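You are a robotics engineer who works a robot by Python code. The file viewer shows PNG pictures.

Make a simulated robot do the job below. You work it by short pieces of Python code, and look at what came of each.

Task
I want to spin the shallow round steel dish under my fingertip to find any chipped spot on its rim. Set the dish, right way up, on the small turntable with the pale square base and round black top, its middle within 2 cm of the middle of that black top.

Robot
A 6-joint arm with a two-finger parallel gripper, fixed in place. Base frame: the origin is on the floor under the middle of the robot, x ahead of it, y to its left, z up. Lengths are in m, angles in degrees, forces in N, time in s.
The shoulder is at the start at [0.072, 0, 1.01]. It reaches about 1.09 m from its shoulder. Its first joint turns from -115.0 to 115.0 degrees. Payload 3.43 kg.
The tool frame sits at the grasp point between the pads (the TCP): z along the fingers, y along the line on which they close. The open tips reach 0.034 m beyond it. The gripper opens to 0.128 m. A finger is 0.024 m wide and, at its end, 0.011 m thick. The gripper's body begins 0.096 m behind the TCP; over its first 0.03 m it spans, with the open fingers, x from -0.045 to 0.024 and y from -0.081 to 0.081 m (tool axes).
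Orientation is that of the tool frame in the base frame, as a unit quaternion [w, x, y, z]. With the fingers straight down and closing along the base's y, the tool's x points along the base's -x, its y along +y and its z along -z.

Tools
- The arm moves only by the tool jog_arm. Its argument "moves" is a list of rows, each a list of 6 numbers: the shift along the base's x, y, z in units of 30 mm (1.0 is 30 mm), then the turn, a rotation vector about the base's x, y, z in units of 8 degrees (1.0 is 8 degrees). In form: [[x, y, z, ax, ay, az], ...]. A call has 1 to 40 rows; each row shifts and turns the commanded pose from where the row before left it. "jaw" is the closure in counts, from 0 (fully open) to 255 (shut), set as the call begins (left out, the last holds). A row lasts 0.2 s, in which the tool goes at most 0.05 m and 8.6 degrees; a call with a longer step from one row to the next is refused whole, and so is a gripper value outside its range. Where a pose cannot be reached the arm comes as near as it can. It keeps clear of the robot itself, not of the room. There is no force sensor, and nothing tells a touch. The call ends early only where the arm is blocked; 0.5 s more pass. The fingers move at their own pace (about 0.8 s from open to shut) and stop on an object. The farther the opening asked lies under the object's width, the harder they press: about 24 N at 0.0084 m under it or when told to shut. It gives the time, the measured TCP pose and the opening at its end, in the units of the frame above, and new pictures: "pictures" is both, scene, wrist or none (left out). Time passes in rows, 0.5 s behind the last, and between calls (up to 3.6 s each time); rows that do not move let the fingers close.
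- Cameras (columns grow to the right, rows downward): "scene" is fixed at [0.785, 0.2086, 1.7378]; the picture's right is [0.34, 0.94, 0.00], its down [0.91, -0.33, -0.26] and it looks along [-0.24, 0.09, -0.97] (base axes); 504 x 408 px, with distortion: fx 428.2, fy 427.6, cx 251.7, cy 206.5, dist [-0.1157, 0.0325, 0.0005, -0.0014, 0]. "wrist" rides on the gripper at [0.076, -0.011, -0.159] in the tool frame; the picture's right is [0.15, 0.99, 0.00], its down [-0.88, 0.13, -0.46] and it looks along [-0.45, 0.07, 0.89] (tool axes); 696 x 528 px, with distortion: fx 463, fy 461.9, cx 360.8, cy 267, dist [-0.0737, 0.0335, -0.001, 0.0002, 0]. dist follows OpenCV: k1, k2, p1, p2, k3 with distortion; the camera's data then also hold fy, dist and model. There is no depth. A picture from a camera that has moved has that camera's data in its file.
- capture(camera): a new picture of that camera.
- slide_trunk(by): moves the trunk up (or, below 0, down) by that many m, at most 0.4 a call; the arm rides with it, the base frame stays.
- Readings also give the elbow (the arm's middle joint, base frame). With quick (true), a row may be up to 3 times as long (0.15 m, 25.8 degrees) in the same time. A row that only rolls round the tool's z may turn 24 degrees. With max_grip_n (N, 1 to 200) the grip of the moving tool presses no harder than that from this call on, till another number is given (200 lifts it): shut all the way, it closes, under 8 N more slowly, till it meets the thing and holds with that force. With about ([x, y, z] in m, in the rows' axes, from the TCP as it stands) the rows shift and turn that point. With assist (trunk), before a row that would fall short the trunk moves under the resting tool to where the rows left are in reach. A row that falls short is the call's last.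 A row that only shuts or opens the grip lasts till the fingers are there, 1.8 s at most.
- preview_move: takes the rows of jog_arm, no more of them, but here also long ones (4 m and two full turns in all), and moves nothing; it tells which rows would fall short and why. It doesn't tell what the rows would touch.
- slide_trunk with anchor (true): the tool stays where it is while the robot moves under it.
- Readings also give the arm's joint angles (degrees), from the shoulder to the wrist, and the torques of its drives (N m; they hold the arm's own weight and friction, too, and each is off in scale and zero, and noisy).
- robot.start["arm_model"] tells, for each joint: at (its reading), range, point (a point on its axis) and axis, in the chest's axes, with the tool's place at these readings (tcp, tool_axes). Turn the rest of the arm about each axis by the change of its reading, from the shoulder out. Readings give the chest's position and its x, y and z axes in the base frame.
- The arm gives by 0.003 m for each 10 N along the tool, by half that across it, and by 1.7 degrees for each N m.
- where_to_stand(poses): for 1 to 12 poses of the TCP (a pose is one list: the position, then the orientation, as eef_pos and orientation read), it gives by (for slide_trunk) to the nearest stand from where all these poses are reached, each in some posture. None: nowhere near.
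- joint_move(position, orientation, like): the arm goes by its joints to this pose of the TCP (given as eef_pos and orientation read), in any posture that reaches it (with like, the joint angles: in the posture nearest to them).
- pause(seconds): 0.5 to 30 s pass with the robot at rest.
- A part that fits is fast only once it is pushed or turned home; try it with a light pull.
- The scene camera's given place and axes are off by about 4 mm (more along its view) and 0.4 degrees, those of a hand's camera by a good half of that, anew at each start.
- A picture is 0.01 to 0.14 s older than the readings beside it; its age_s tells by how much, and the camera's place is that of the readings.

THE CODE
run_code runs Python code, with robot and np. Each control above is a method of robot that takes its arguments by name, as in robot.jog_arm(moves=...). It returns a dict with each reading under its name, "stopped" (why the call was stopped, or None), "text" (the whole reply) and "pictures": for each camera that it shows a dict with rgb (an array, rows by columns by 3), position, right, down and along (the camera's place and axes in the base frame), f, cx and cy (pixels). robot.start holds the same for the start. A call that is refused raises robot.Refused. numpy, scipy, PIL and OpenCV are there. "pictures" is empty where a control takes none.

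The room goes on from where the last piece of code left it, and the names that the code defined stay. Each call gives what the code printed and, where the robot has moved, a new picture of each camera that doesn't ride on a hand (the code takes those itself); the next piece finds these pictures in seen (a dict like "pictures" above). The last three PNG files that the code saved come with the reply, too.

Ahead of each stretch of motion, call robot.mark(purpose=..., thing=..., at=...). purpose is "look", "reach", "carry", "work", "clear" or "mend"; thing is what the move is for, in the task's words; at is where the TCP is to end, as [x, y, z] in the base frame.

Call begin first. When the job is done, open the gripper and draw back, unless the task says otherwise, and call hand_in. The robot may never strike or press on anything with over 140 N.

Request:
begin()

```text
The code runs in /workdir/runs/start0.
clock: 0.0
eef_pos: [0.3886, 0.4133, 1.0732]
orientation: [0.0, 0.0, 1.0, 0.0]
width: 0.128
joint angles: [-52.7, 9.5, 0.0, 99.0, 0.0, 71.6, 52.7]
joint torques: [-0.55, -20.48, 0.06, -11.64, -0.04, 0.28, -0.17]
elbow: [0.1386, 0.0855, 1.4175]
trunk travel left (down, up): [-0.525, 0.265]
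chest position: [0.0721, 0.0004, 1.0093]
chest axes: [[1.0, 0.0, 0.0], [0.0, 1.0, -0.0001], [0.0, 0.0001, 1.0]]
at 0 s; pictures: scene
```

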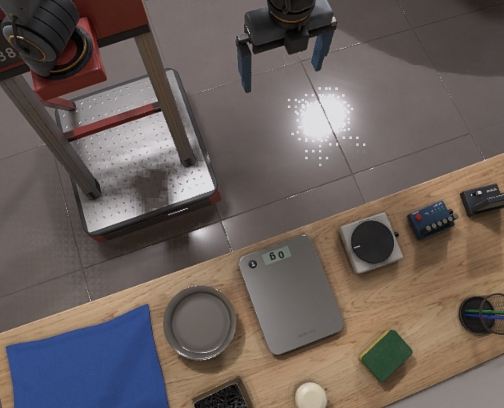

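```python
import cv2, numpy as np
from PIL import Image
print(robot.start.keys())
for k,v in robot.start.items():
    if k!='pictures': print(k, v)
p=robot.start['pictures']['scene']
print({k:v for k,v in p.items() if k!='rgb'})
s=robot.capture(camera='scene')
w=robot.capture(camera='wrist')
print(w['text'])
S=s['pictures']['scene']; W=w['pictures']['wrist']
Image.fromarray(S['rgb']).resize((1512,1224),Image.LANCZOS).save('s.png')
Image.fromarray(W['rgb']).save('w.png')
print({k:v for k,v in W.items() if k!='rgb'})
```

```text
dict_keys(['stopped', 'text', 'clock', 'eef_pos', 'orientation', 'width', 'joint angles', 'joint torques', 'elbow', 'trunk travel left (down, up)', 'chest position', 'chest axes', 'pictures', 'arm_model'])
stopped None
text clock: 0.0
eef_pos: [0.3886, 0.4133, 1.0732]
orientation: [0.0, 0.0, 1.0, 0.0]
width: 0.128
joint angles: [-52.7, 9.5, 0.0, 99.0, 0.0, 71.6, 52.7]
joint torques: [-0.55, -20.48, 0.06, -11.64, -0.04, 0.28, -0.17]
elbow: [0.1386, 0.0855, 1.4175]
trunk travel left (down, up): [-0.525, 0.265]
chest position: [0.0721, 0.0004, 1.0093]
chest axes: [[1.0, 0.0, 0.0], [0.0, 1.0, -0.0001], [0.0, 0.0001, 1.0]]
clock 0.0
eef_pos [0.3886, 0.4133, 1.0732]
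orientation [0.0, 0.0, 1.0, 0.0]
width 0.128
joint angles [-52.7, 9.5, 0.0, 99.0, 0.0, 71.6, 52.7]
joint torques [-0.55, -20.48, 0.06, -11.64, -0.04, 0.28, -0.17]
elbow [0.1386, 0.0855, 1.4175]
trunk travel left (down, up) [-0.525, 0.265]
chest position [0.0721, 0.0004, 1.0093]
chest axes [[1.0, 0.0, 0.0], [0.0, 1.0, -0.0001], [0.0, 0.0001, 1.0]]
arm_model {'at': [-52.65, 9.47, 0.0, 98.96, 0.0, 71.57, 52.65], 'range': [[-112.0, 112.0], [-18.0, 155.0], [0.0, 0.0], [2.0, 147.0], [-164.0, 164.0], [-115.0, 115.0], [-172.0, 172.0]], 'point': [[0.0, -0.0001, -0.0999], [0.0, -0.0001, 0.0001], [0.0126, 0.0164, 0.1243], [0.0664, 0.087, 0.4076], [0.1517, 0.1987, 0.4041], [0.3161, 0.4141, 0.3139], [0.3161, 0.4141, 0.2439]], 'axis': [[0.0, 0.0001, -1.0], [-0.795, 0.6067, 0.0], [0.0, 0.0, 0.0], [-0.795, 0.6067, 0.0], [0.5756, 0.7542, -0.3159], [-0.795, 0.6066, 0.0], [0.0001, 0.0001, -1.0]], 'slides': [False, False, False, False, False, False, False], 'tcp': [0.3161, 0.4141, 0.0629], 'tool_axes': [[-1.0, 0.0, -0.0001], [0.0, 1.0, 0.0001], [0.0001, 0.0001, -1.0]]}
{'position': array([0.785 , 0.2086, 1.7378]), 'right': array([0.3411, 0.94  , 0.    ]), 'down': array([ 0.9076, -0.3293, -0.2603]), 'along': array([-0.2447,  0.0888, -0.9655]), 'f': 428.2, 'cx': 251.7, 'cy': 206.5, 'fy': 427.6, 'dist': array([-0.1157,  0.0325,  0.0005, -0.0014,  0.    ]), 'model': 'radial', 'age_s': 0.044}
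taken
{'position': array([0.3107, 0.4042, 1.2327]), 'right': array([-0.1448,  0.9894,  0.001 ]), 'down': array([0.8805, 0.1283, 0.4563]), 'along': array([ 0.4514,  0.0669, -0.8898]), 'f': 463.0, 'cx': 360.8, 'cy': 267.0, 'fy': 461.9, 'dist': array([-0.0737,  0.0335, -0.001 ,  0.0002,  0.    ]), 'model': 'radial', 'age_s': 0.051}
at 0 s; pictures: s.png, w.png
```

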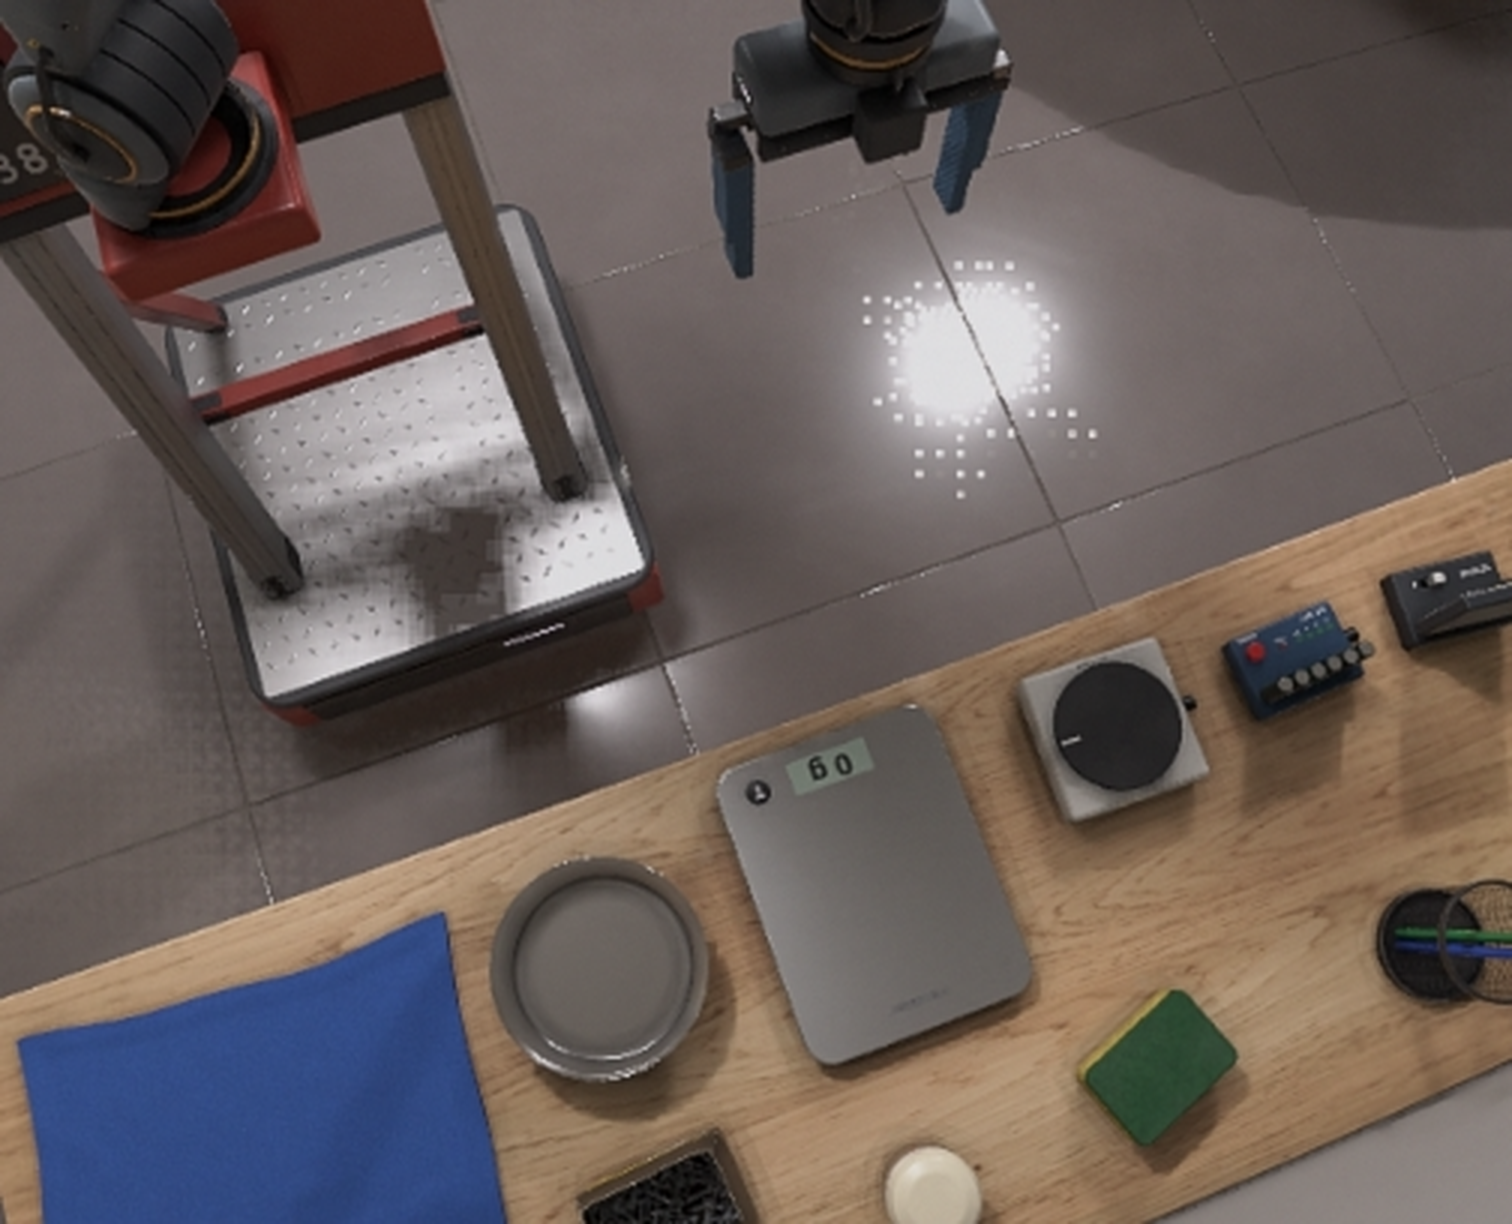

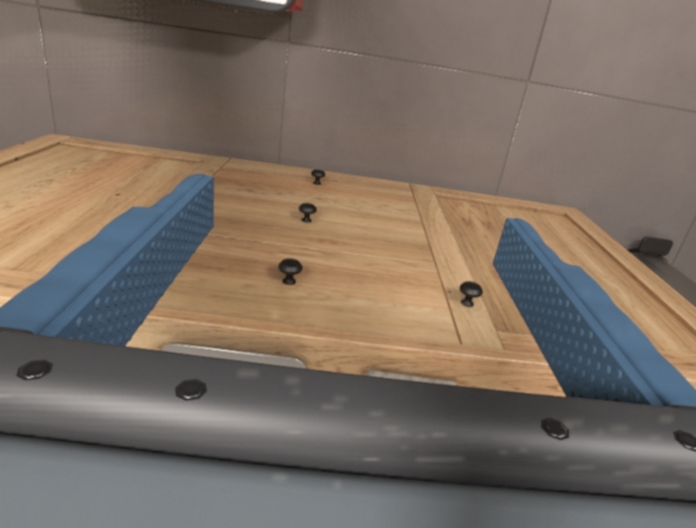

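```python
def ray(C,u,v):
    K=np.array([[C['f'],0,C['cx']],[0,C['fy'],C['cy']],[0,0,1]])
    n=cv2.undistortPointsIter(np.array([[[u,v]]],float),K,np.array(C['dist']),None,None,(3,100,1e-10))[0,0]
    d=n[0]*np.array(C['right'])+n[1]*np.array(C['down'])+np.array(C['along'])
    return np.array(C['position']),d/np.linalg.norm(d)
def onz(C,u,v,z):
    o,d=ray(C,u,v); return o+d*(z-o[2])/d[2]
def proj(C,P):
    P=np.atleast_2d(P)-np.array(C['position'])
    R=np.array([C['right'],C['down'],C['along']])
    q=P@R.T
    K=np.array([[C['f'],0,C['cx']],[0,C['fy'],C['cy']],[0,0,1]])
    return cv2.projectPoints(q,np.zeros(3),np.zeros(3),K,np.array(C['dist']))[0][:,0]
def tri(rs):
    A=np.zeros((3,3));b=np.zeros(3)
    for o,d in rs:
        M=np.eye(3)-np.outer(d,d);A+=M;b+=M@o
    P=np.linalg.solve(A,b)
    return P,[np.linalg.norm(np.cross(P-o,d)) for o,d in rs]
def crop(C,x0,y0,x1,y1,s,name):
    im=Image.fromarray(C['rgb'][y0:y1,x0:x1]).resize(((x1-x0)*s,(y1-y0)*s),Image.BICUBIC); im.save(name)
crop(W,120,290,520,410,4,'w.png')
crop(S,150,270,250,375,10,'s.png')
crop(S,325,195,420,290,10,'s2.png')
for z in [0.7,0.75,0.8,0.85,0.9,0.95]:
    print(z,'edge scene',onz(S,232,250,z).round(3),onz(S,366,203,z).round(3),'wrist',onz(W,146,316,z).round(3),onz(W,500,349,z).round(3), 'dish',onz(S,200,322,z).round(3),'tt',onz(S,372.5,241.5,z).round(3))
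```

```text
0.7 edge scene [0.609 0.221 0.7  ] [0.612 0.58  0.7  ] wrist [0.7  0.16 0.7 ] [0.684 0.661 0.7  ] dish [0.746 0.093 0.7  ] tt [0.709 0.555 0.7  ]
0.75 edge scene [0.618 0.221 0.75 ] [0.621 0.562 0.75 ] wrist [0.664 0.183 0.75 ] [0.649 0.637 0.75 ] dish [0.748 0.099 0.75 ] tt [0.713 0.539 0.75 ]
0.8 edge scene [0.626 0.22  0.8  ] [0.629 0.544 0.8  ] wrist [0.627 0.206 0.8  ] [0.614 0.613 0.8  ] dish [0.75  0.104 0.8  ] tt [0.716 0.522 0.8  ]
0.85 edge scene [0.635 0.219 0.85 ] [0.637 0.526 0.85 ] wrist [0.59  0.229 0.85 ] [0.579 0.589 0.85 ] dish [0.752 0.11  0.85 ] tt [0.72  0.505 0.85 ]
0.9 edge scene [0.643 0.219 0.9  ] [0.646 0.508 0.9  ] wrist [0.554 0.252 0.9  ] [0.544 0.565 0.9  ] dish [0.754 0.115 0.9  ] tt [0.724 0.488 0.9  ]
0.95 edge scene [0.652 0.218 0.95 ] [0.654 0.491 0.95 ] wrist [0.517 0.275 0.95 ] [0.509 0.541 0.95 ] dish [0.756 0.121 0.95 ] tt [0.727 0.472 0.95 ]
at 0 s; pictures: w.png, s.png, s2.png
```

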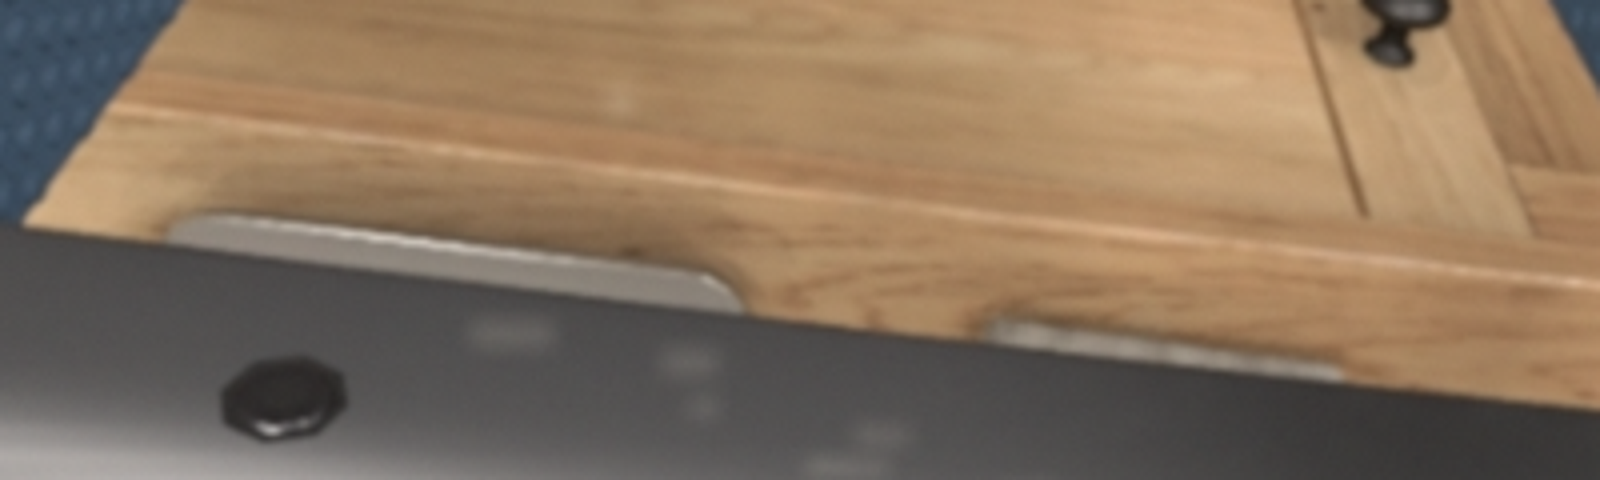

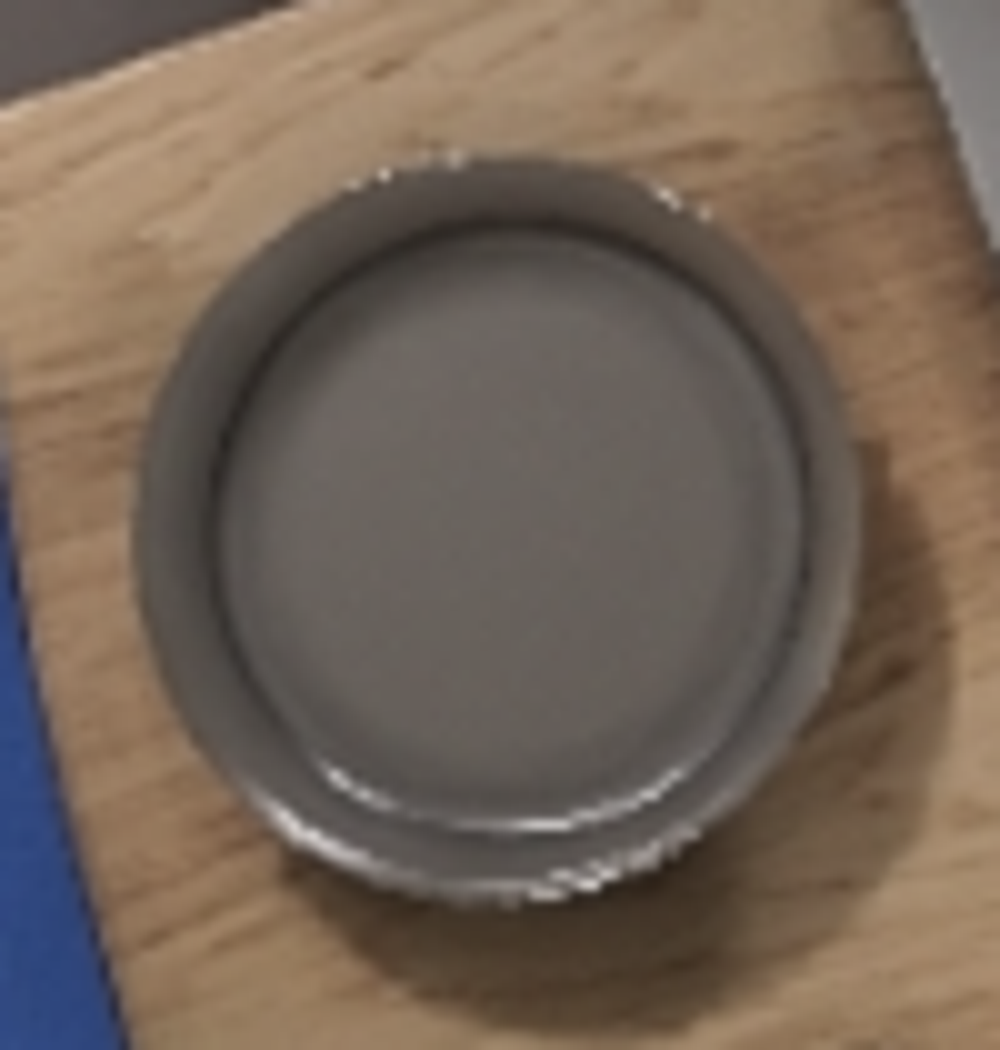

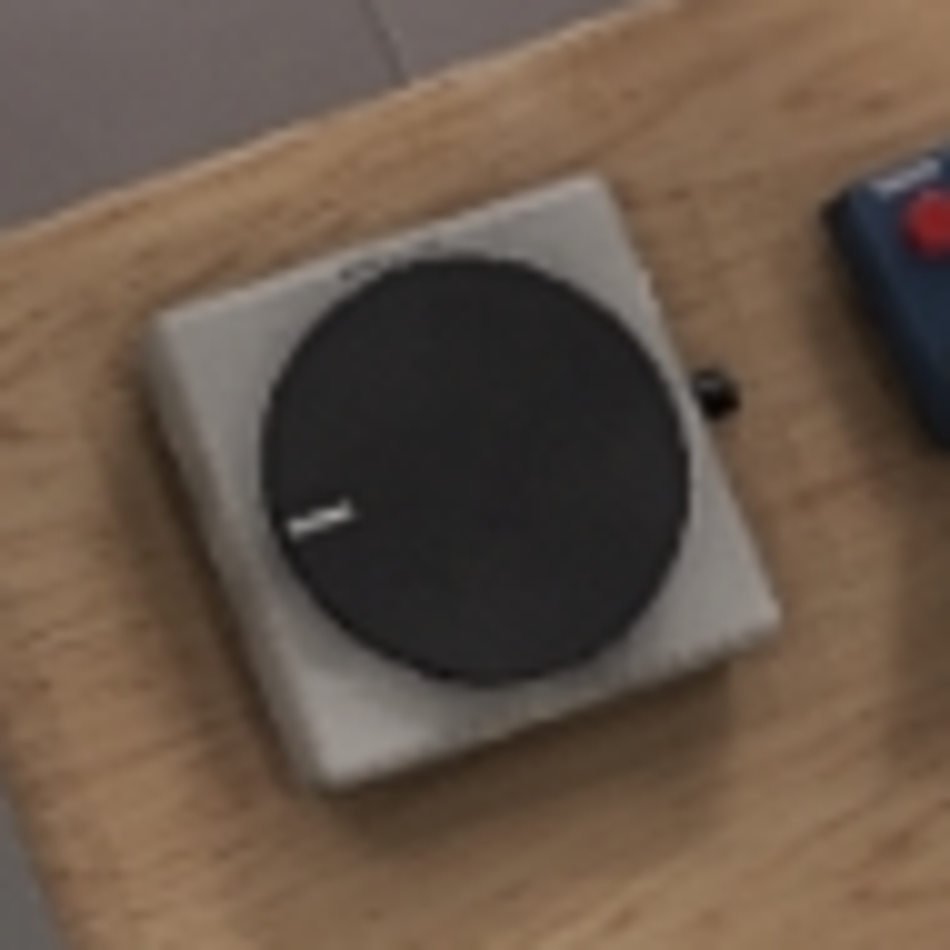

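```python
from scipy.spatial.transform import Rotation as Rot
def q2R(q): return Rot.from_quat([q[1],q[2],q[3],q[0]])
R0=q2R([0,0,1,0])
p0=np.array(robot.start['eef_pos'])
camoff=R0.inv().apply(W['position']-p0); camax=[R0.inv().apply(W[k]) for k in ('right','down','along')]
print(camoff)
def wcam(p,R):
    C=dict(W); C['position']=p+R.apply(camoff)
    for k,a in zip(('right','down','along'),camax): C[k]=R.apply(a)
    return C
def circ(c,r,n=72):
    t=np.linspace(0,2*np.pi,n,endpoint=False); return np.c_[c[0]+r*np.cos(t),c[1]+r*np.sin(t),np.full(n,c[2])]
ims=[]
for p in [(0.60,0.33,1.07),(0.64,0.30,1.07),(0.68,0.30,1.07),(0.66,0.15,1.02)]:
    C=wcam(np.array(p),R0); im=W['rgb'].copy()
    for c,r in [((0.75,0.107,0.83),0.078),((0.718,0.513,0.83),0.047)]:
        cv2.polylines(im,[proj(C,circ(c,r)).astype(np.int32)],True,(255,0,0),2)
    ims.append(im)
Image.fromarray(np.vstack([np.hstack(ims[:2]),np.hstack(ims[2:])])).save('w.png')
print(robot.where_to_stand(poses=[[0.75,0.03,0.83,0,0,1,0],[0.717,0.44,0.86,0,0,1,0],[0.66,0.3,1.07,0,0,1,0]])['text'])
```

```text
[ 0.0779 -0.0091 -0.1595]
by: 0.0
at 0 s; pictures: scene, w.png
```

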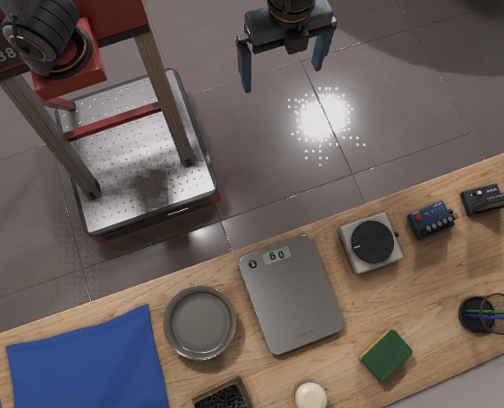

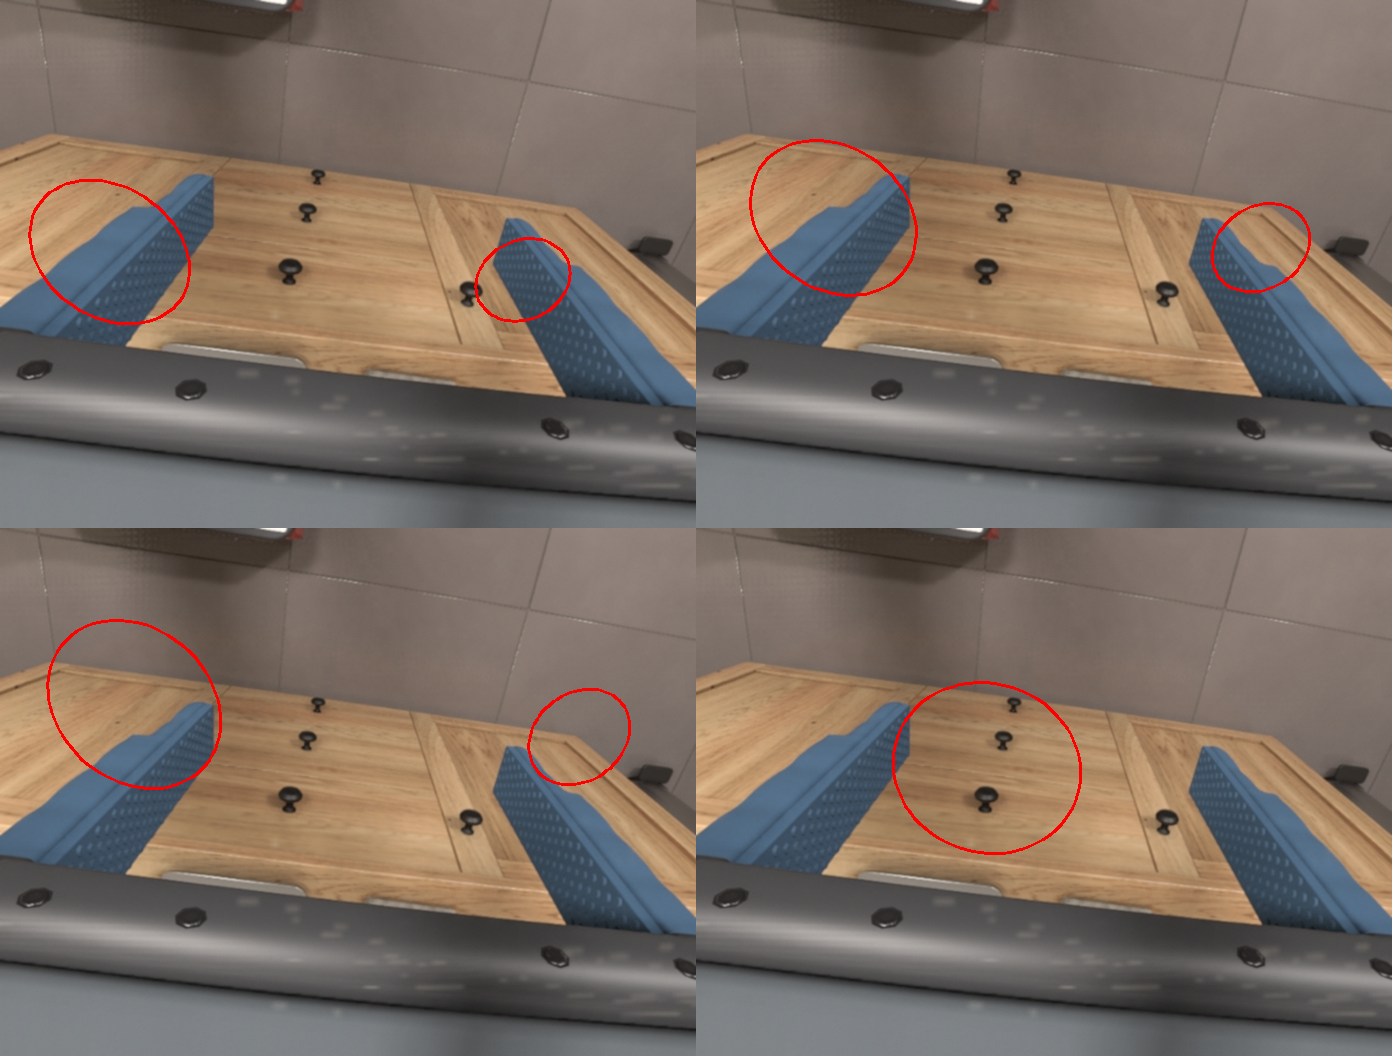

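```python
state={'p':p0.copy(),'R':R0}
def rows_for(pts,Rs):
    rows=[]
    for i in range(1,len(pts)):
        rows.append(list((pts[i]-pts[i-1])/0.03)+list(np.degrees((Rs[i]*Rs[i-1].inv()).as_rotvec())/8))
    return [[float(x) for x in r] for r in rows]
def line(p,R,n):
    s=np.linspace(0,1,n+1); s=0.5-0.5*np.cos(np.pi*s)
    rv=(R*state['R'].inv()).as_rotvec()
    return [state['p']+(np.array(p)-state['p'])*a for a in s],[Rot.from_rotvec(rv*a)*state['R'] for a in s]
def run(pts,Rs,**kw):
    r=robot.jog_arm(moves=rows_for(pts,Rs),**kw)
    state['p']=np.array(pts[-1]);state['R']=Rs[-1]
    print(r['text']); print('stopped',r['stopped'],'cmd',state['p'].round(4))
    return r
robot.mark(purpose='reach',thing='shallow round steel dish',at=[0.60,0.26,1.05])
r=run(*line((0.60,0.26,1.05),R0,10),jaw=160,pictures='both')
W1=robot.capture(camera='wrist')['pictures']['wrist']; S1=r['pictures']['scene']
Image.fromarray(W1['rgb']).resize((1392,1056),Image.BICUBIC).save('w.png')
```

```text
clock: 2.5
eef_pos: [0.6013, 0.2628, 1.0514]
orientation: [0.0, -0.001, 1.0, 0.0]
width: 0.0481
joint angles: [-26.4, 19.4, 0.0, 88.6, 0.0, 72.0, 26.3]
joint torques: [-0.58, -25.19, 0.05, -11.43, -0.02, 0.13, -0.07]
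elbow: [0.2332, 0.0813, 1.3915]
joints allow a turn about the tool's z of: [140.0, -190.0]
trunk travel left (down, up): [-0.525, 0.265]
chest position: [0.0721, 0.0004, 1.0094]
chest axes: [[1.0, 0.0, 0.0], [0.0, 1.0, -0.0001], [0.0, 0.0001, 1.0]]
stopped None cmd [0.6  0.26 1.05]
at 2 s; pictures: scene, w.png
```

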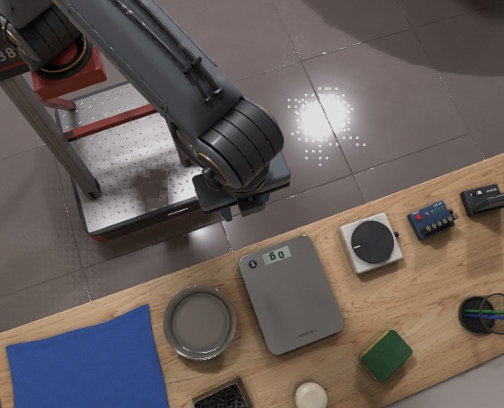

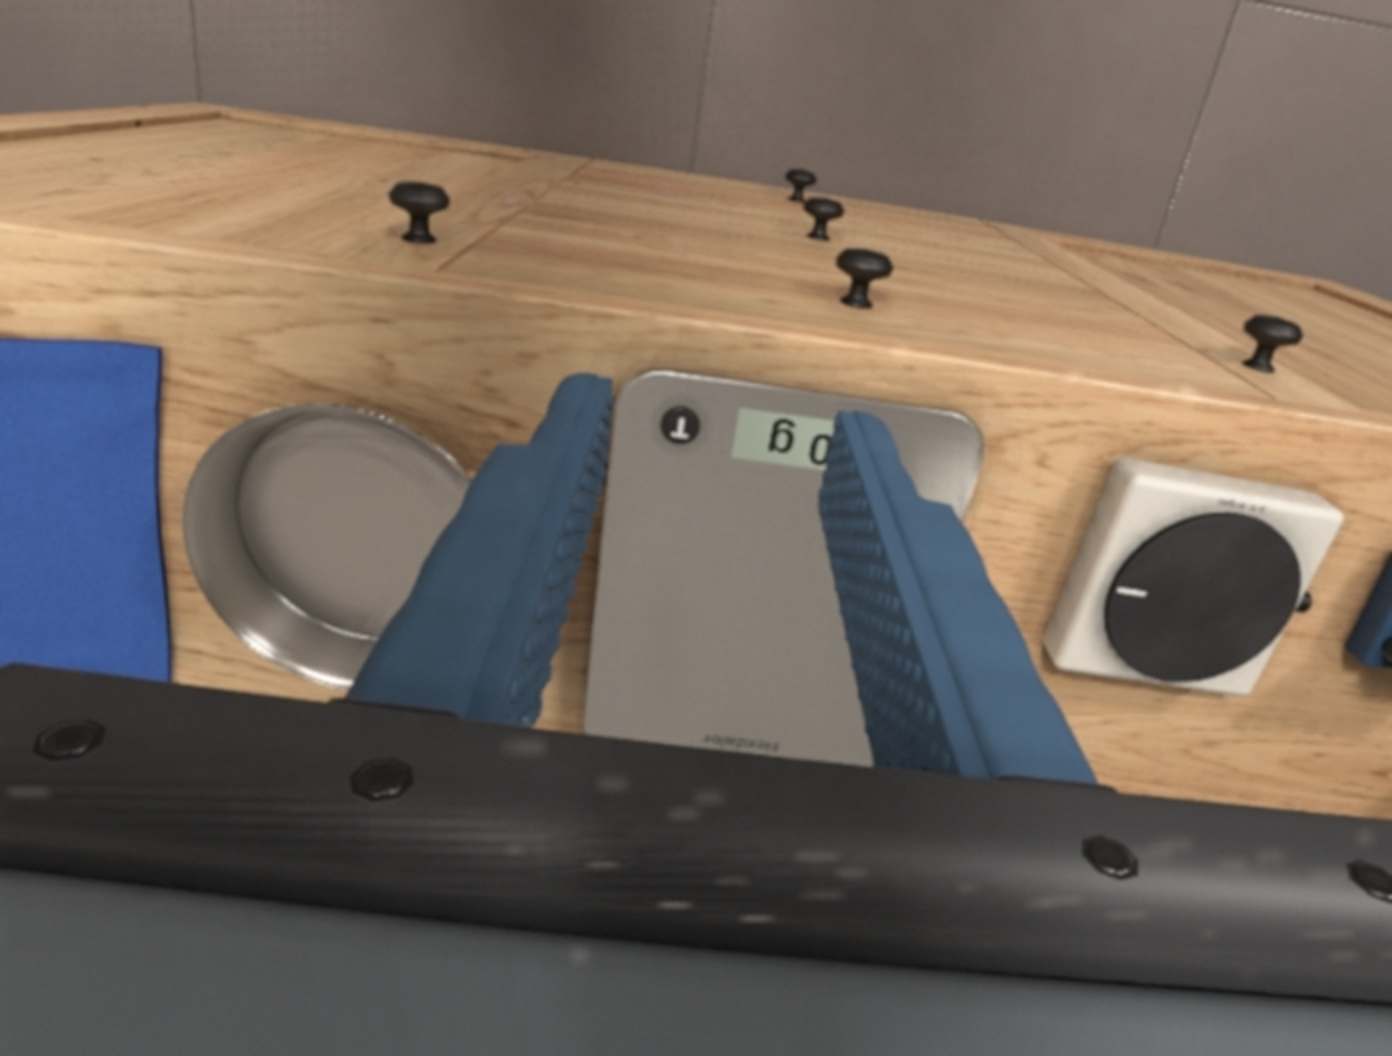

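```python
print({k:v for k,v in W1.items() if k!='rgb'})
print(robot.pause.__doc__ if hasattr(robot.pause,'__doc__') else '')
crop(W1,80,190,260,355,6,'w.png')
crop(W1,510,215,690,360,6,'w2.png')
print('T button',tri([ray(W1,340,212.5),ray(S,(758.5/3-0.5),(792/3-0.5))]))
print('tt mark',tri([ray(W1,565.5,296),ray(S,325+32.1-0.5,195+51.9-0.5)]))
print('cloth corner',tri([ray(W1,80,173.5),ray(S,444/3-0.5,912/3-0.5)]))
```

```text
{'position': array([0.5239, 0.252 , 1.2079]), 'right': array([-0.1484,  0.9889,  0.0017]), 'down': array([0.8798, 0.1312, 0.4569]), 'along': array([ 0.4516,  0.0692, -0.8895]), 'f': 463.0, 'cx': 360.8, 'cy': 267.0, 'fy': 461.9, 'dist': array([-0.0737,  0.0335, -0.001 ,  0.0002,  0.    ]), 'model': 'radial', 'age_s': 0.051}
None
T button (array([0.67159701, 0.25357761, 0.81413226]), [np.float64(0.00228362559187421), np.float64(0.0022836255918742146)])
tt mark (array([0.71559496, 0.47509321, 0.83585144]), [np.float64(0.002283760571804445), np.float64(0.0022837605718043857)])
cloth corner (array([0.67519759, 0.00911715, 0.79329598]), [np.float64(0.0017389258471742952), np.float64(0.0017389258471742237)])
at 2 s; pictures: w.png, w2.png
```

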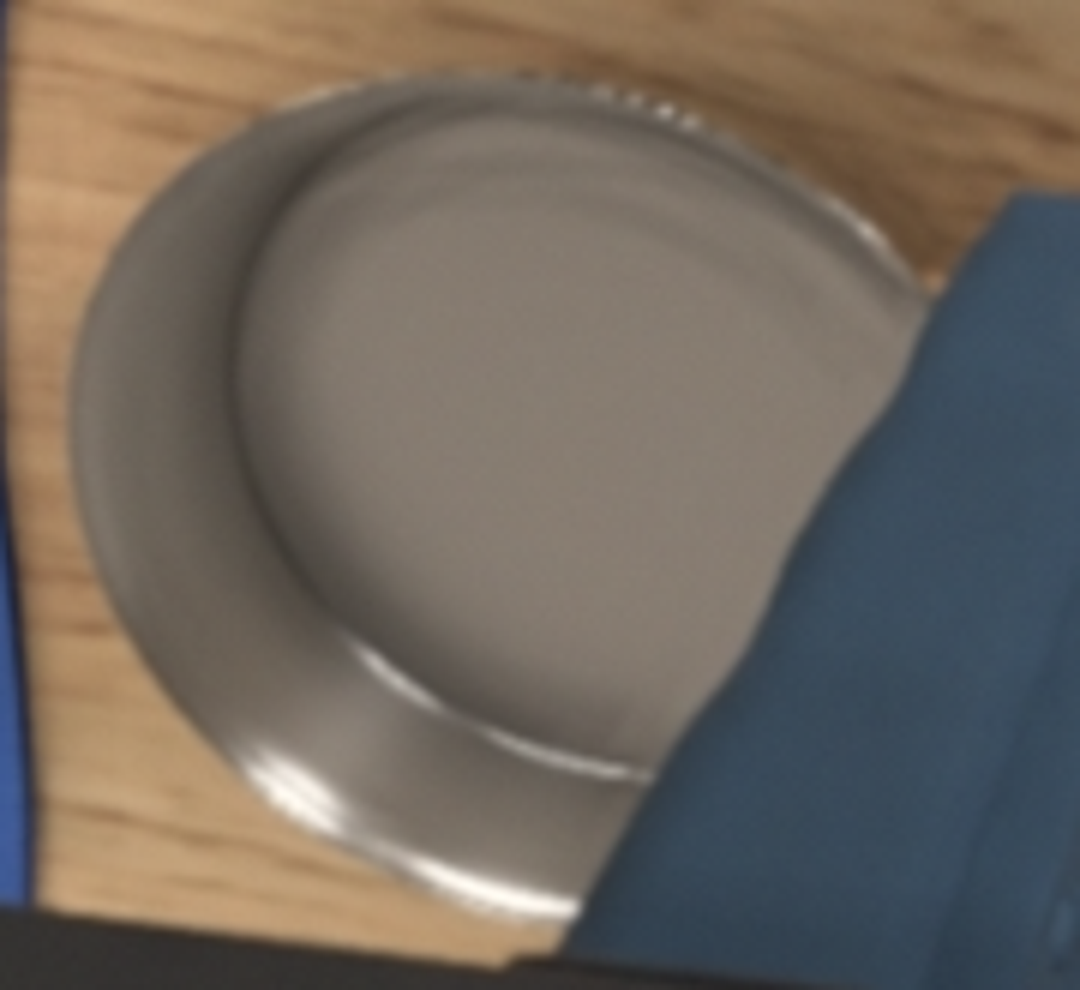

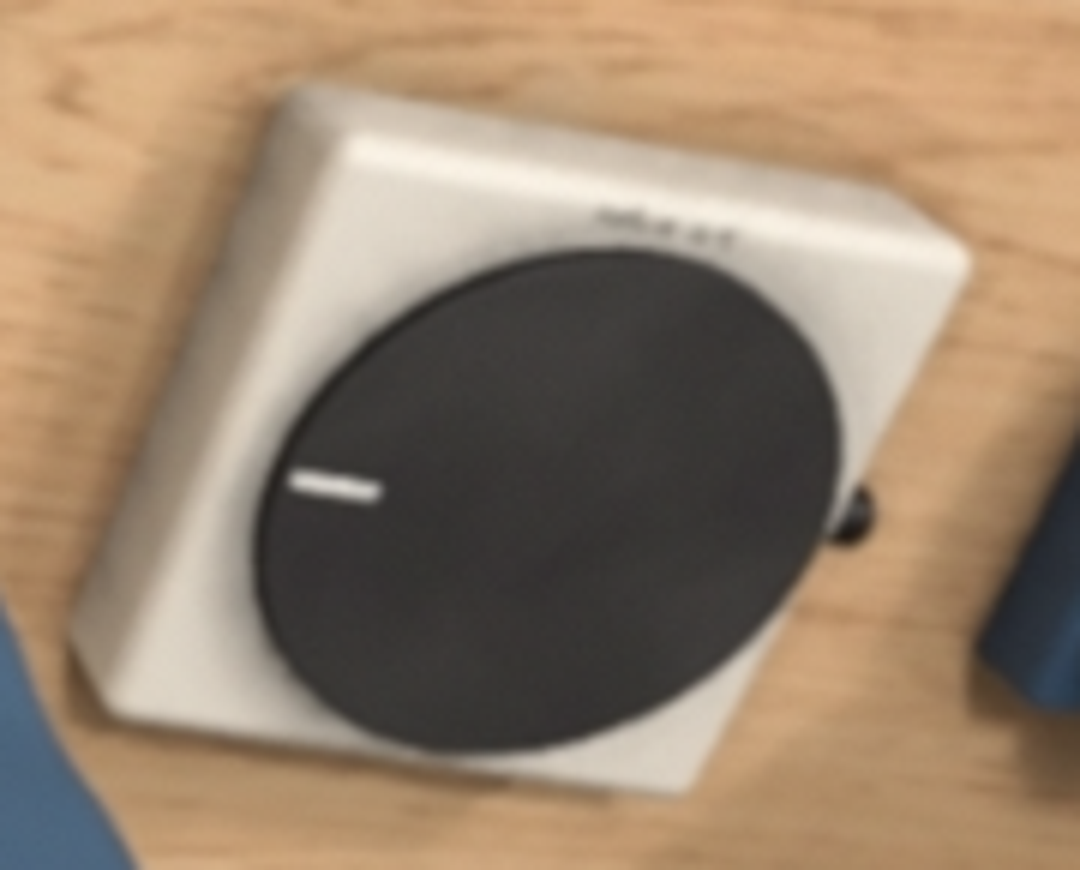

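```python
from scipy.optimize import least_squares
def cp(pts,x0,y0,s): return [(x0+x/s-0.5,y0+y/s-0.5) for x,y in pts]
rimW=cp([(70,420),(85,310),(130,225),(200,155),(300,100),(400,75),(520,72),(640,97),(760,150),(850,210),(915,280),(85,530),(130,640),(200,735),(290,815),(400,880),(500,915),(570,920)],80,190,6)
rimS=cp([(135,540),(150,440),(200,330),(280,235),(380,175),(500,153),(620,175),(720,225),(810,325),(855,430),(862,520),(840,650),(790,745),(700,840),(600,890),(490,905),(380,885),(270,825),(190,735),(150,640)],150,270,10)
flW=cp([(232,370),(245,270),(290,185),(360,130),(245,470),(290,570),(370,660),(450,715),(540,755),(640,776)],80,190,6)
flS=cp([(215,520),(235,410),(300,310),(400,245),(520,225),(640,255),(740,335),(795,440),(805,530),(785,640),(670,785),(530,826),(380,803),(335,775),(235,650)],150,270,10)
ttW=cp([(620,250),(720,268),(800,335),(840,440),(825,545),(760,635),(660,708),(560,745),(470,755),(370,730),(295,660),(268,570),(285,480),(340,385),(430,305),(530,262)],510,215,6)
ttS=cp([(460,256),(560,278),(650,350),(690,470),(665,580),(590,660),(490,688),(390,665),(300,590),(263,470),(290,360),(370,283)],325,195,10)
def fitc(obs,x0):
    def res(x):
        out=[]
        for C,pts in obs:
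            for u,v in pts:
                P=onz(C,u,v,x[2]); out.append(np.hypot(P[0]-x[0],P[1]-x[1])-x[3])
        return np.array(out)
    f=least_squares(res,x0); return f.x.round(4),f.fun.std().round(5)
print('rim',fitc([(W1,rimW),(S,rimS)],[.75,.1,.83,.08]))
print('floor',fitc([(W1,flW),(S,flS)],[.75,.1,.8,.06]))
print('tt',fitc([(W1,ttW),(S,ttS)],[.72,.51,.83,.05]))
def fitz(C,pts,z):
    P=np.array([onz(C,u,v,z) for u,v in pts])[:,:2]
    A=np.c_[2*P,np.ones(len(P))];x=np.linalg.lstsq(A,(P**2).sum(1),rcond=None)[0]
    return np.r_[x[:2],z,np.sqrt(x[2]+x[0]**2+x[1]**2)].round(4)
for z in (0.82,0.83,0.84,0.85): print('rim',fitz(W1,rimW,z),fitz(S,rimS,z),'tt',fitz(W1,ttW,z),fitz(S,ttS,z))
for z in (0.79,0.8,0.81): print('fl',fitz(W1,flW,z),fitz(S,flS,z))
```

```text
rim (array([0.751 , 0.1077, 0.8343, 0.0752]), np.float64(0.001))
floor (array([0.7507, 0.1067, 0.8068, 0.0627]), np.float64(0.00123))
tt (array([0.7168, 0.5131, 0.8343, 0.047 ]), np.float64(0.00237))
rim [0.7605 0.1042 0.82   0.0787] [0.75   0.1053 0.82   0.0766] tt [0.7226 0.5257 0.82   0.0486] [0.7175 0.5147 0.82   0.048 ]
rim [0.7544 0.108  0.83   0.0767] [0.7504 0.1064 0.83   0.0757] tt [0.7175 0.5187 0.83   0.0473] [0.7182 0.5114 0.83   0.0475]
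rim [0.7483 0.1118 0.84   0.0746] [0.7508 0.1075 0.84   0.0749] tt [0.7123 0.5116 0.84   0.0461] [0.719  0.5081 0.84   0.0469]
rim [0.7422 0.1156 0.85   0.0726] [0.7512 0.1086 0.85   0.0741] tt [0.7072 0.5046 0.85   0.0448] [0.7197 0.5047 0.85   0.0464]
fl [0.7605 0.1041 0.79   0.0669] [0.7495 0.1038 0.79   0.0643]
fl [0.7549 0.1077 0.8    0.0653] [0.7499 0.1049 0.8    0.0636]
fl [0.7492 0.1112 0.81   0.0637] [0.7502 0.106  0.81   0.0629]
at 2 s; pictures: none, as the robot has not moved
```

```python
Rg=Rot.from_euler('x',18,degrees=True)*R0
tz=Rg.apply([0,0,1]); print(tz)
tip=np.array([0.751,0.0415,0.812]); pg=tip-0.034*tz
pre=pg-0.065*tz
pts,Rs=line(pre,Rg,12)
print(robot.preview_move(moves=rows_for(pts,Rs)+[list(map(float,(pg-pre)/0.03))+[0,0,0]])['text'])
robot.mark(purpose='reach',thing='shallow round steel dish',at=[float(x) for x in pg])
r=run(pts,Rs,jaw=185,pictures='both')
W2=robot.capture(camera='wrist')['pictures']['wrist']; S2=r['pictures']['scene']
print(W2['position'],wcam(state['p'],state['R'])['position'])
Image.fromarray(W2['rgb']).resize((1392,1056),Image.BICUBIC).save('w.png')
```

```text
[ 0.          0.30901699 -0.95105652]
every row is in reach
clock: 5.4
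eef_pos: [0.7505, 0.0104, 0.9046]
orientation: [0.0, -0.001, 0.988, 0.156]
width: 0.0351
joint angles: [5.6, 38.9, 0.0, 80.2, 19.9, 64.2, -15.1]
joint torques: [-1.36, -33.45, 0.21, -11.27, 0.19, 0.3, -0.09]
elbow: [0.3648, -0.0276, 1.3132]
joints allow a turn about the tool's z of: [180.0, -150.0]
trunk travel left (down, up): [-0.525, 0.265]
chest position: [0.0722, 0.0003, 1.0093]
chest axes: [[1.0, 0.0, -0.0001], [0.0, 1.0, 0.0], [0.0001, 0.0, 1.0]]
stopped None cmd [0.751  0.0109 0.9062]
[ 0.6737 -0.0494  1.051 ] [ 0.6731     -0.04703551  1.05503605]
at 5 s; pictures: scene, w.png
```

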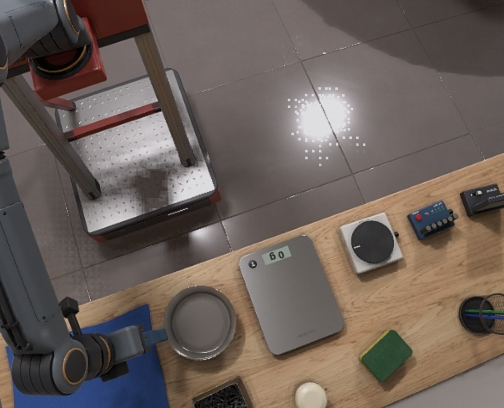

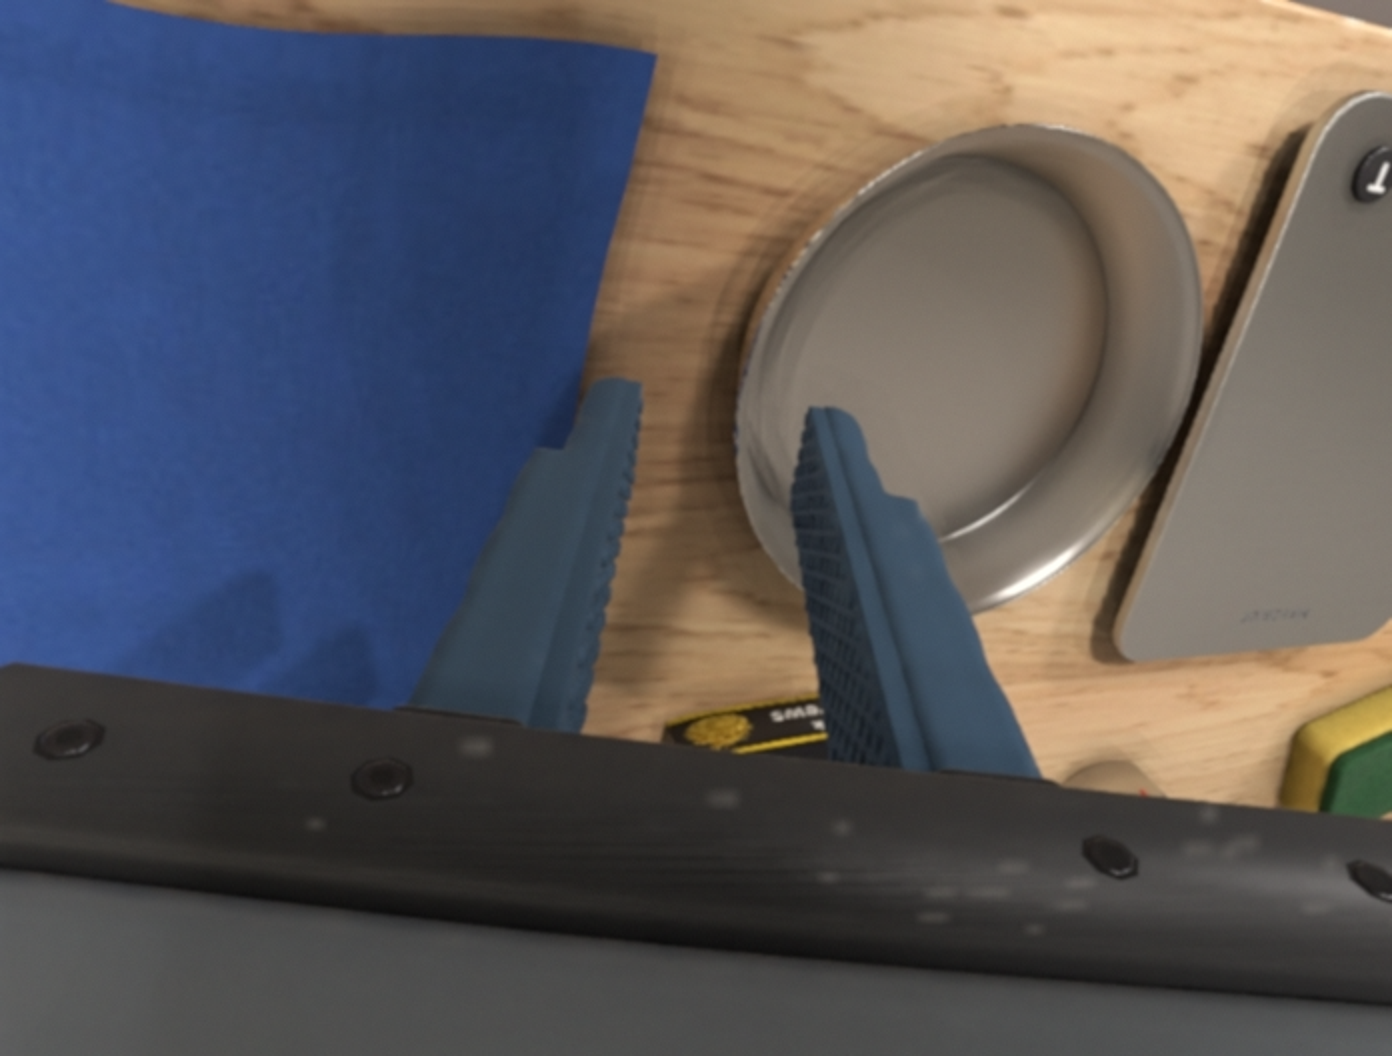

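```python
crop(W2,355,50,615,320,4,'w.png')
rimW2=cp([(1030,123),(1100,138),(1160,185),(1195,260),(1202,340),(1188,420),(1150,495),(1090,555),(1030,594),(980,613),(795,585),(760,545),(740,490),(738,430),(752,360),(778,290),(820,228),(870,185),(930,148),(980,130)],0,0,2)
flW2=cp([(960,157),(1020,170),(1070,205),(1100,260),(1108,320),(1098,380),(1068,445),(1020,497),(960,533)],0,0,2)
print('rim',fitc([(W1,rimW),(W2,rimW2)],[.75,.1,.83,.08]),fitc([(S,rimS),(W2,rimW2)],[.75,.1,.83,.08]),fitc([(S,rimS),(W1,rimW),(W2,rimW2)],[.75,.1,.83,.08]))
print('floor',fitc([(W1,flW),(W2,flW2)],[.75,.1,.8,.06]),fitc([(S,flS),(W1,flW),(W2,flW2)],[.75,.1,.8,.06]))
print('cloth corner',tri([ray(W1,80,173.5),ray(W2,328,27)]),tri([ray(S,444/3-0.5,912/3-0.5),ray(W2,328,27)]))
print('T',tri([ray(W1,340,212.5),ray(W2,688.5,87)]))
for z in (0.83,0.835,0.84): print(fitz(W2,rimW2,z))
```

```text
rim (array([0.7484, 0.1122, 0.8401, 0.0752]), np.float64(0.00096)) (array([0.7492, 0.1087, 0.8435, 0.0746]), np.float64(0.0016)) (array([0.749 , 0.1104, 0.8405, 0.0749]), np.float64(0.00192))
floor (array([0.7482, 0.1115, 0.8114, 0.0634]), np.float64(0.00046)) (array([0.7488, 0.109 , 0.8129, 0.0625]), np.float64(0.00205))
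cloth corner (array([0.67278737, 0.01501484, 0.80100093]), [np.float64(0.0004844258454174835), np.float64(0.00048442584541747693)]) (array([0.67428006, 0.01182147, 0.81075469]), [np.float64(0.0019363208144957292), np.float64(0.0019363208144956114)])
T (array([0.66968663, 0.25568778, 0.81852086]), [np.float64(0.0004478566772332368), np.float64(0.00044785667723334964)])
[0.752  0.1199 0.83   0.0793]
[0.7502 0.116  0.835  0.0775]
[0.7484 0.1122 0.84   0.0757]
at 5 s; pictures: w.png
```

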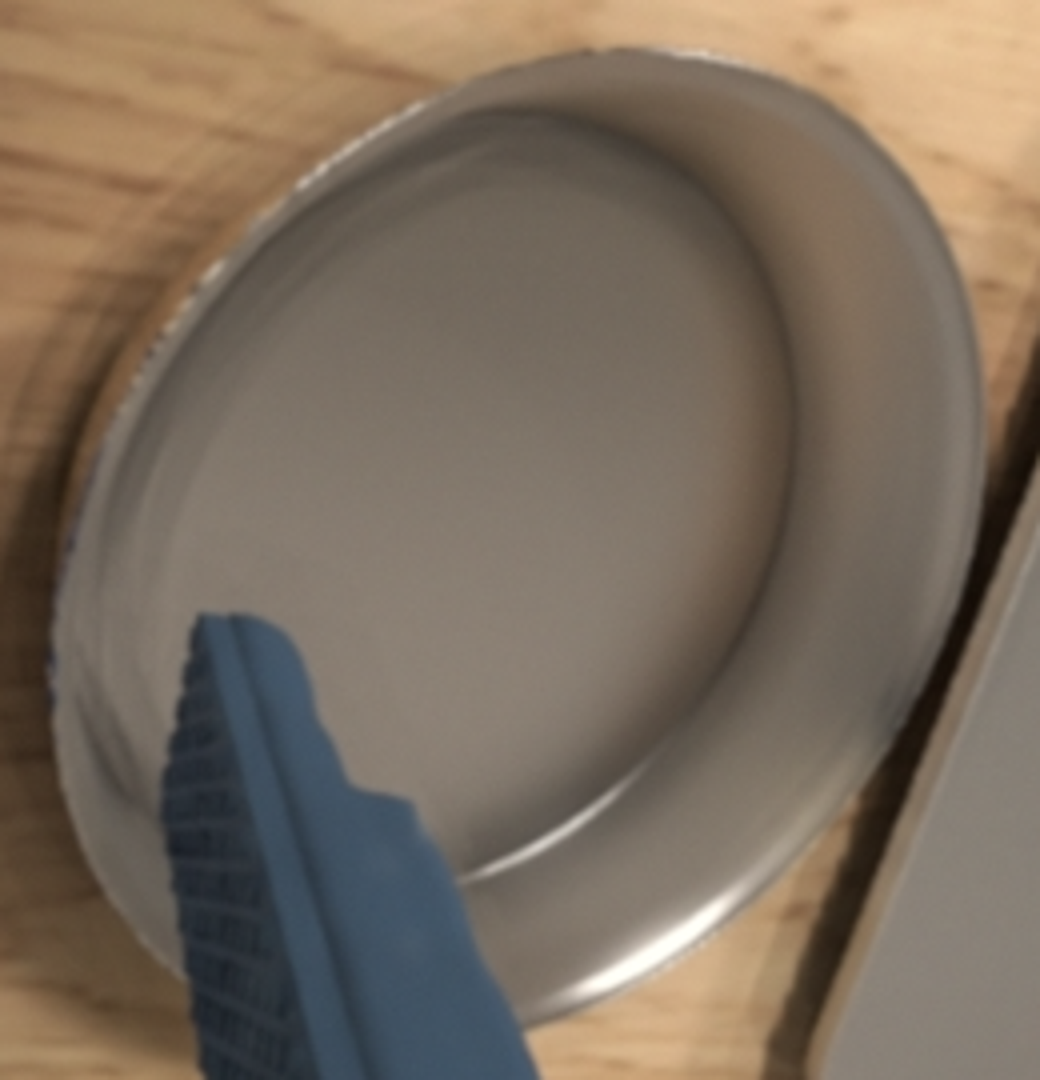

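```python
Rg=Rot.from_euler('x',19.5,degrees=True)*R0
tz=Rg.apply([0,0,1])
tip=np.array([0.7495,0.045,0.817]); pg=tip-0.034*tz
robot.mark(purpose='reach',thing='shallow round steel dish',at=[float(x) for x in pg])
r=run(*line(pg,Rg,6))
W3=robot.capture(camera='wrist')['pictures']['wrist']
Image.fromarray(W3['rgb']).resize((1392,1056),Image.BICUBIC).save('w.png')
```

```text
clock: 6.9
eef_pos: [0.7495, 0.035, 0.8469]
orientation: [-0.001, -0.002, 0.986, 0.169]
width: 0.0351
joint angles: [4.1, 42.2, 0.0, 83.1, 23.0, 58.6, -17.1]
joint torques: [-0.76, -34.74, 0.3, -9.8, 0.3, 0.39, -0.05]
elbow: [0.3805, -0.0224, 1.2949]
joints allow a turn about the tool's z of: [190.0, -150.0]
trunk travel left (down, up): [-0.525, 0.265]
chest position: [0.0721, 0.0004, 1.0093]
chest axes: [[1.0, 0.0, -0.0001], [0.0, 1.0, -0.0001], [0.0001, 0.0001, 1.0]]
stopped None cmd [0.7495 0.0337 0.849 ]
at 7 s; pictures: scene, w.png
```

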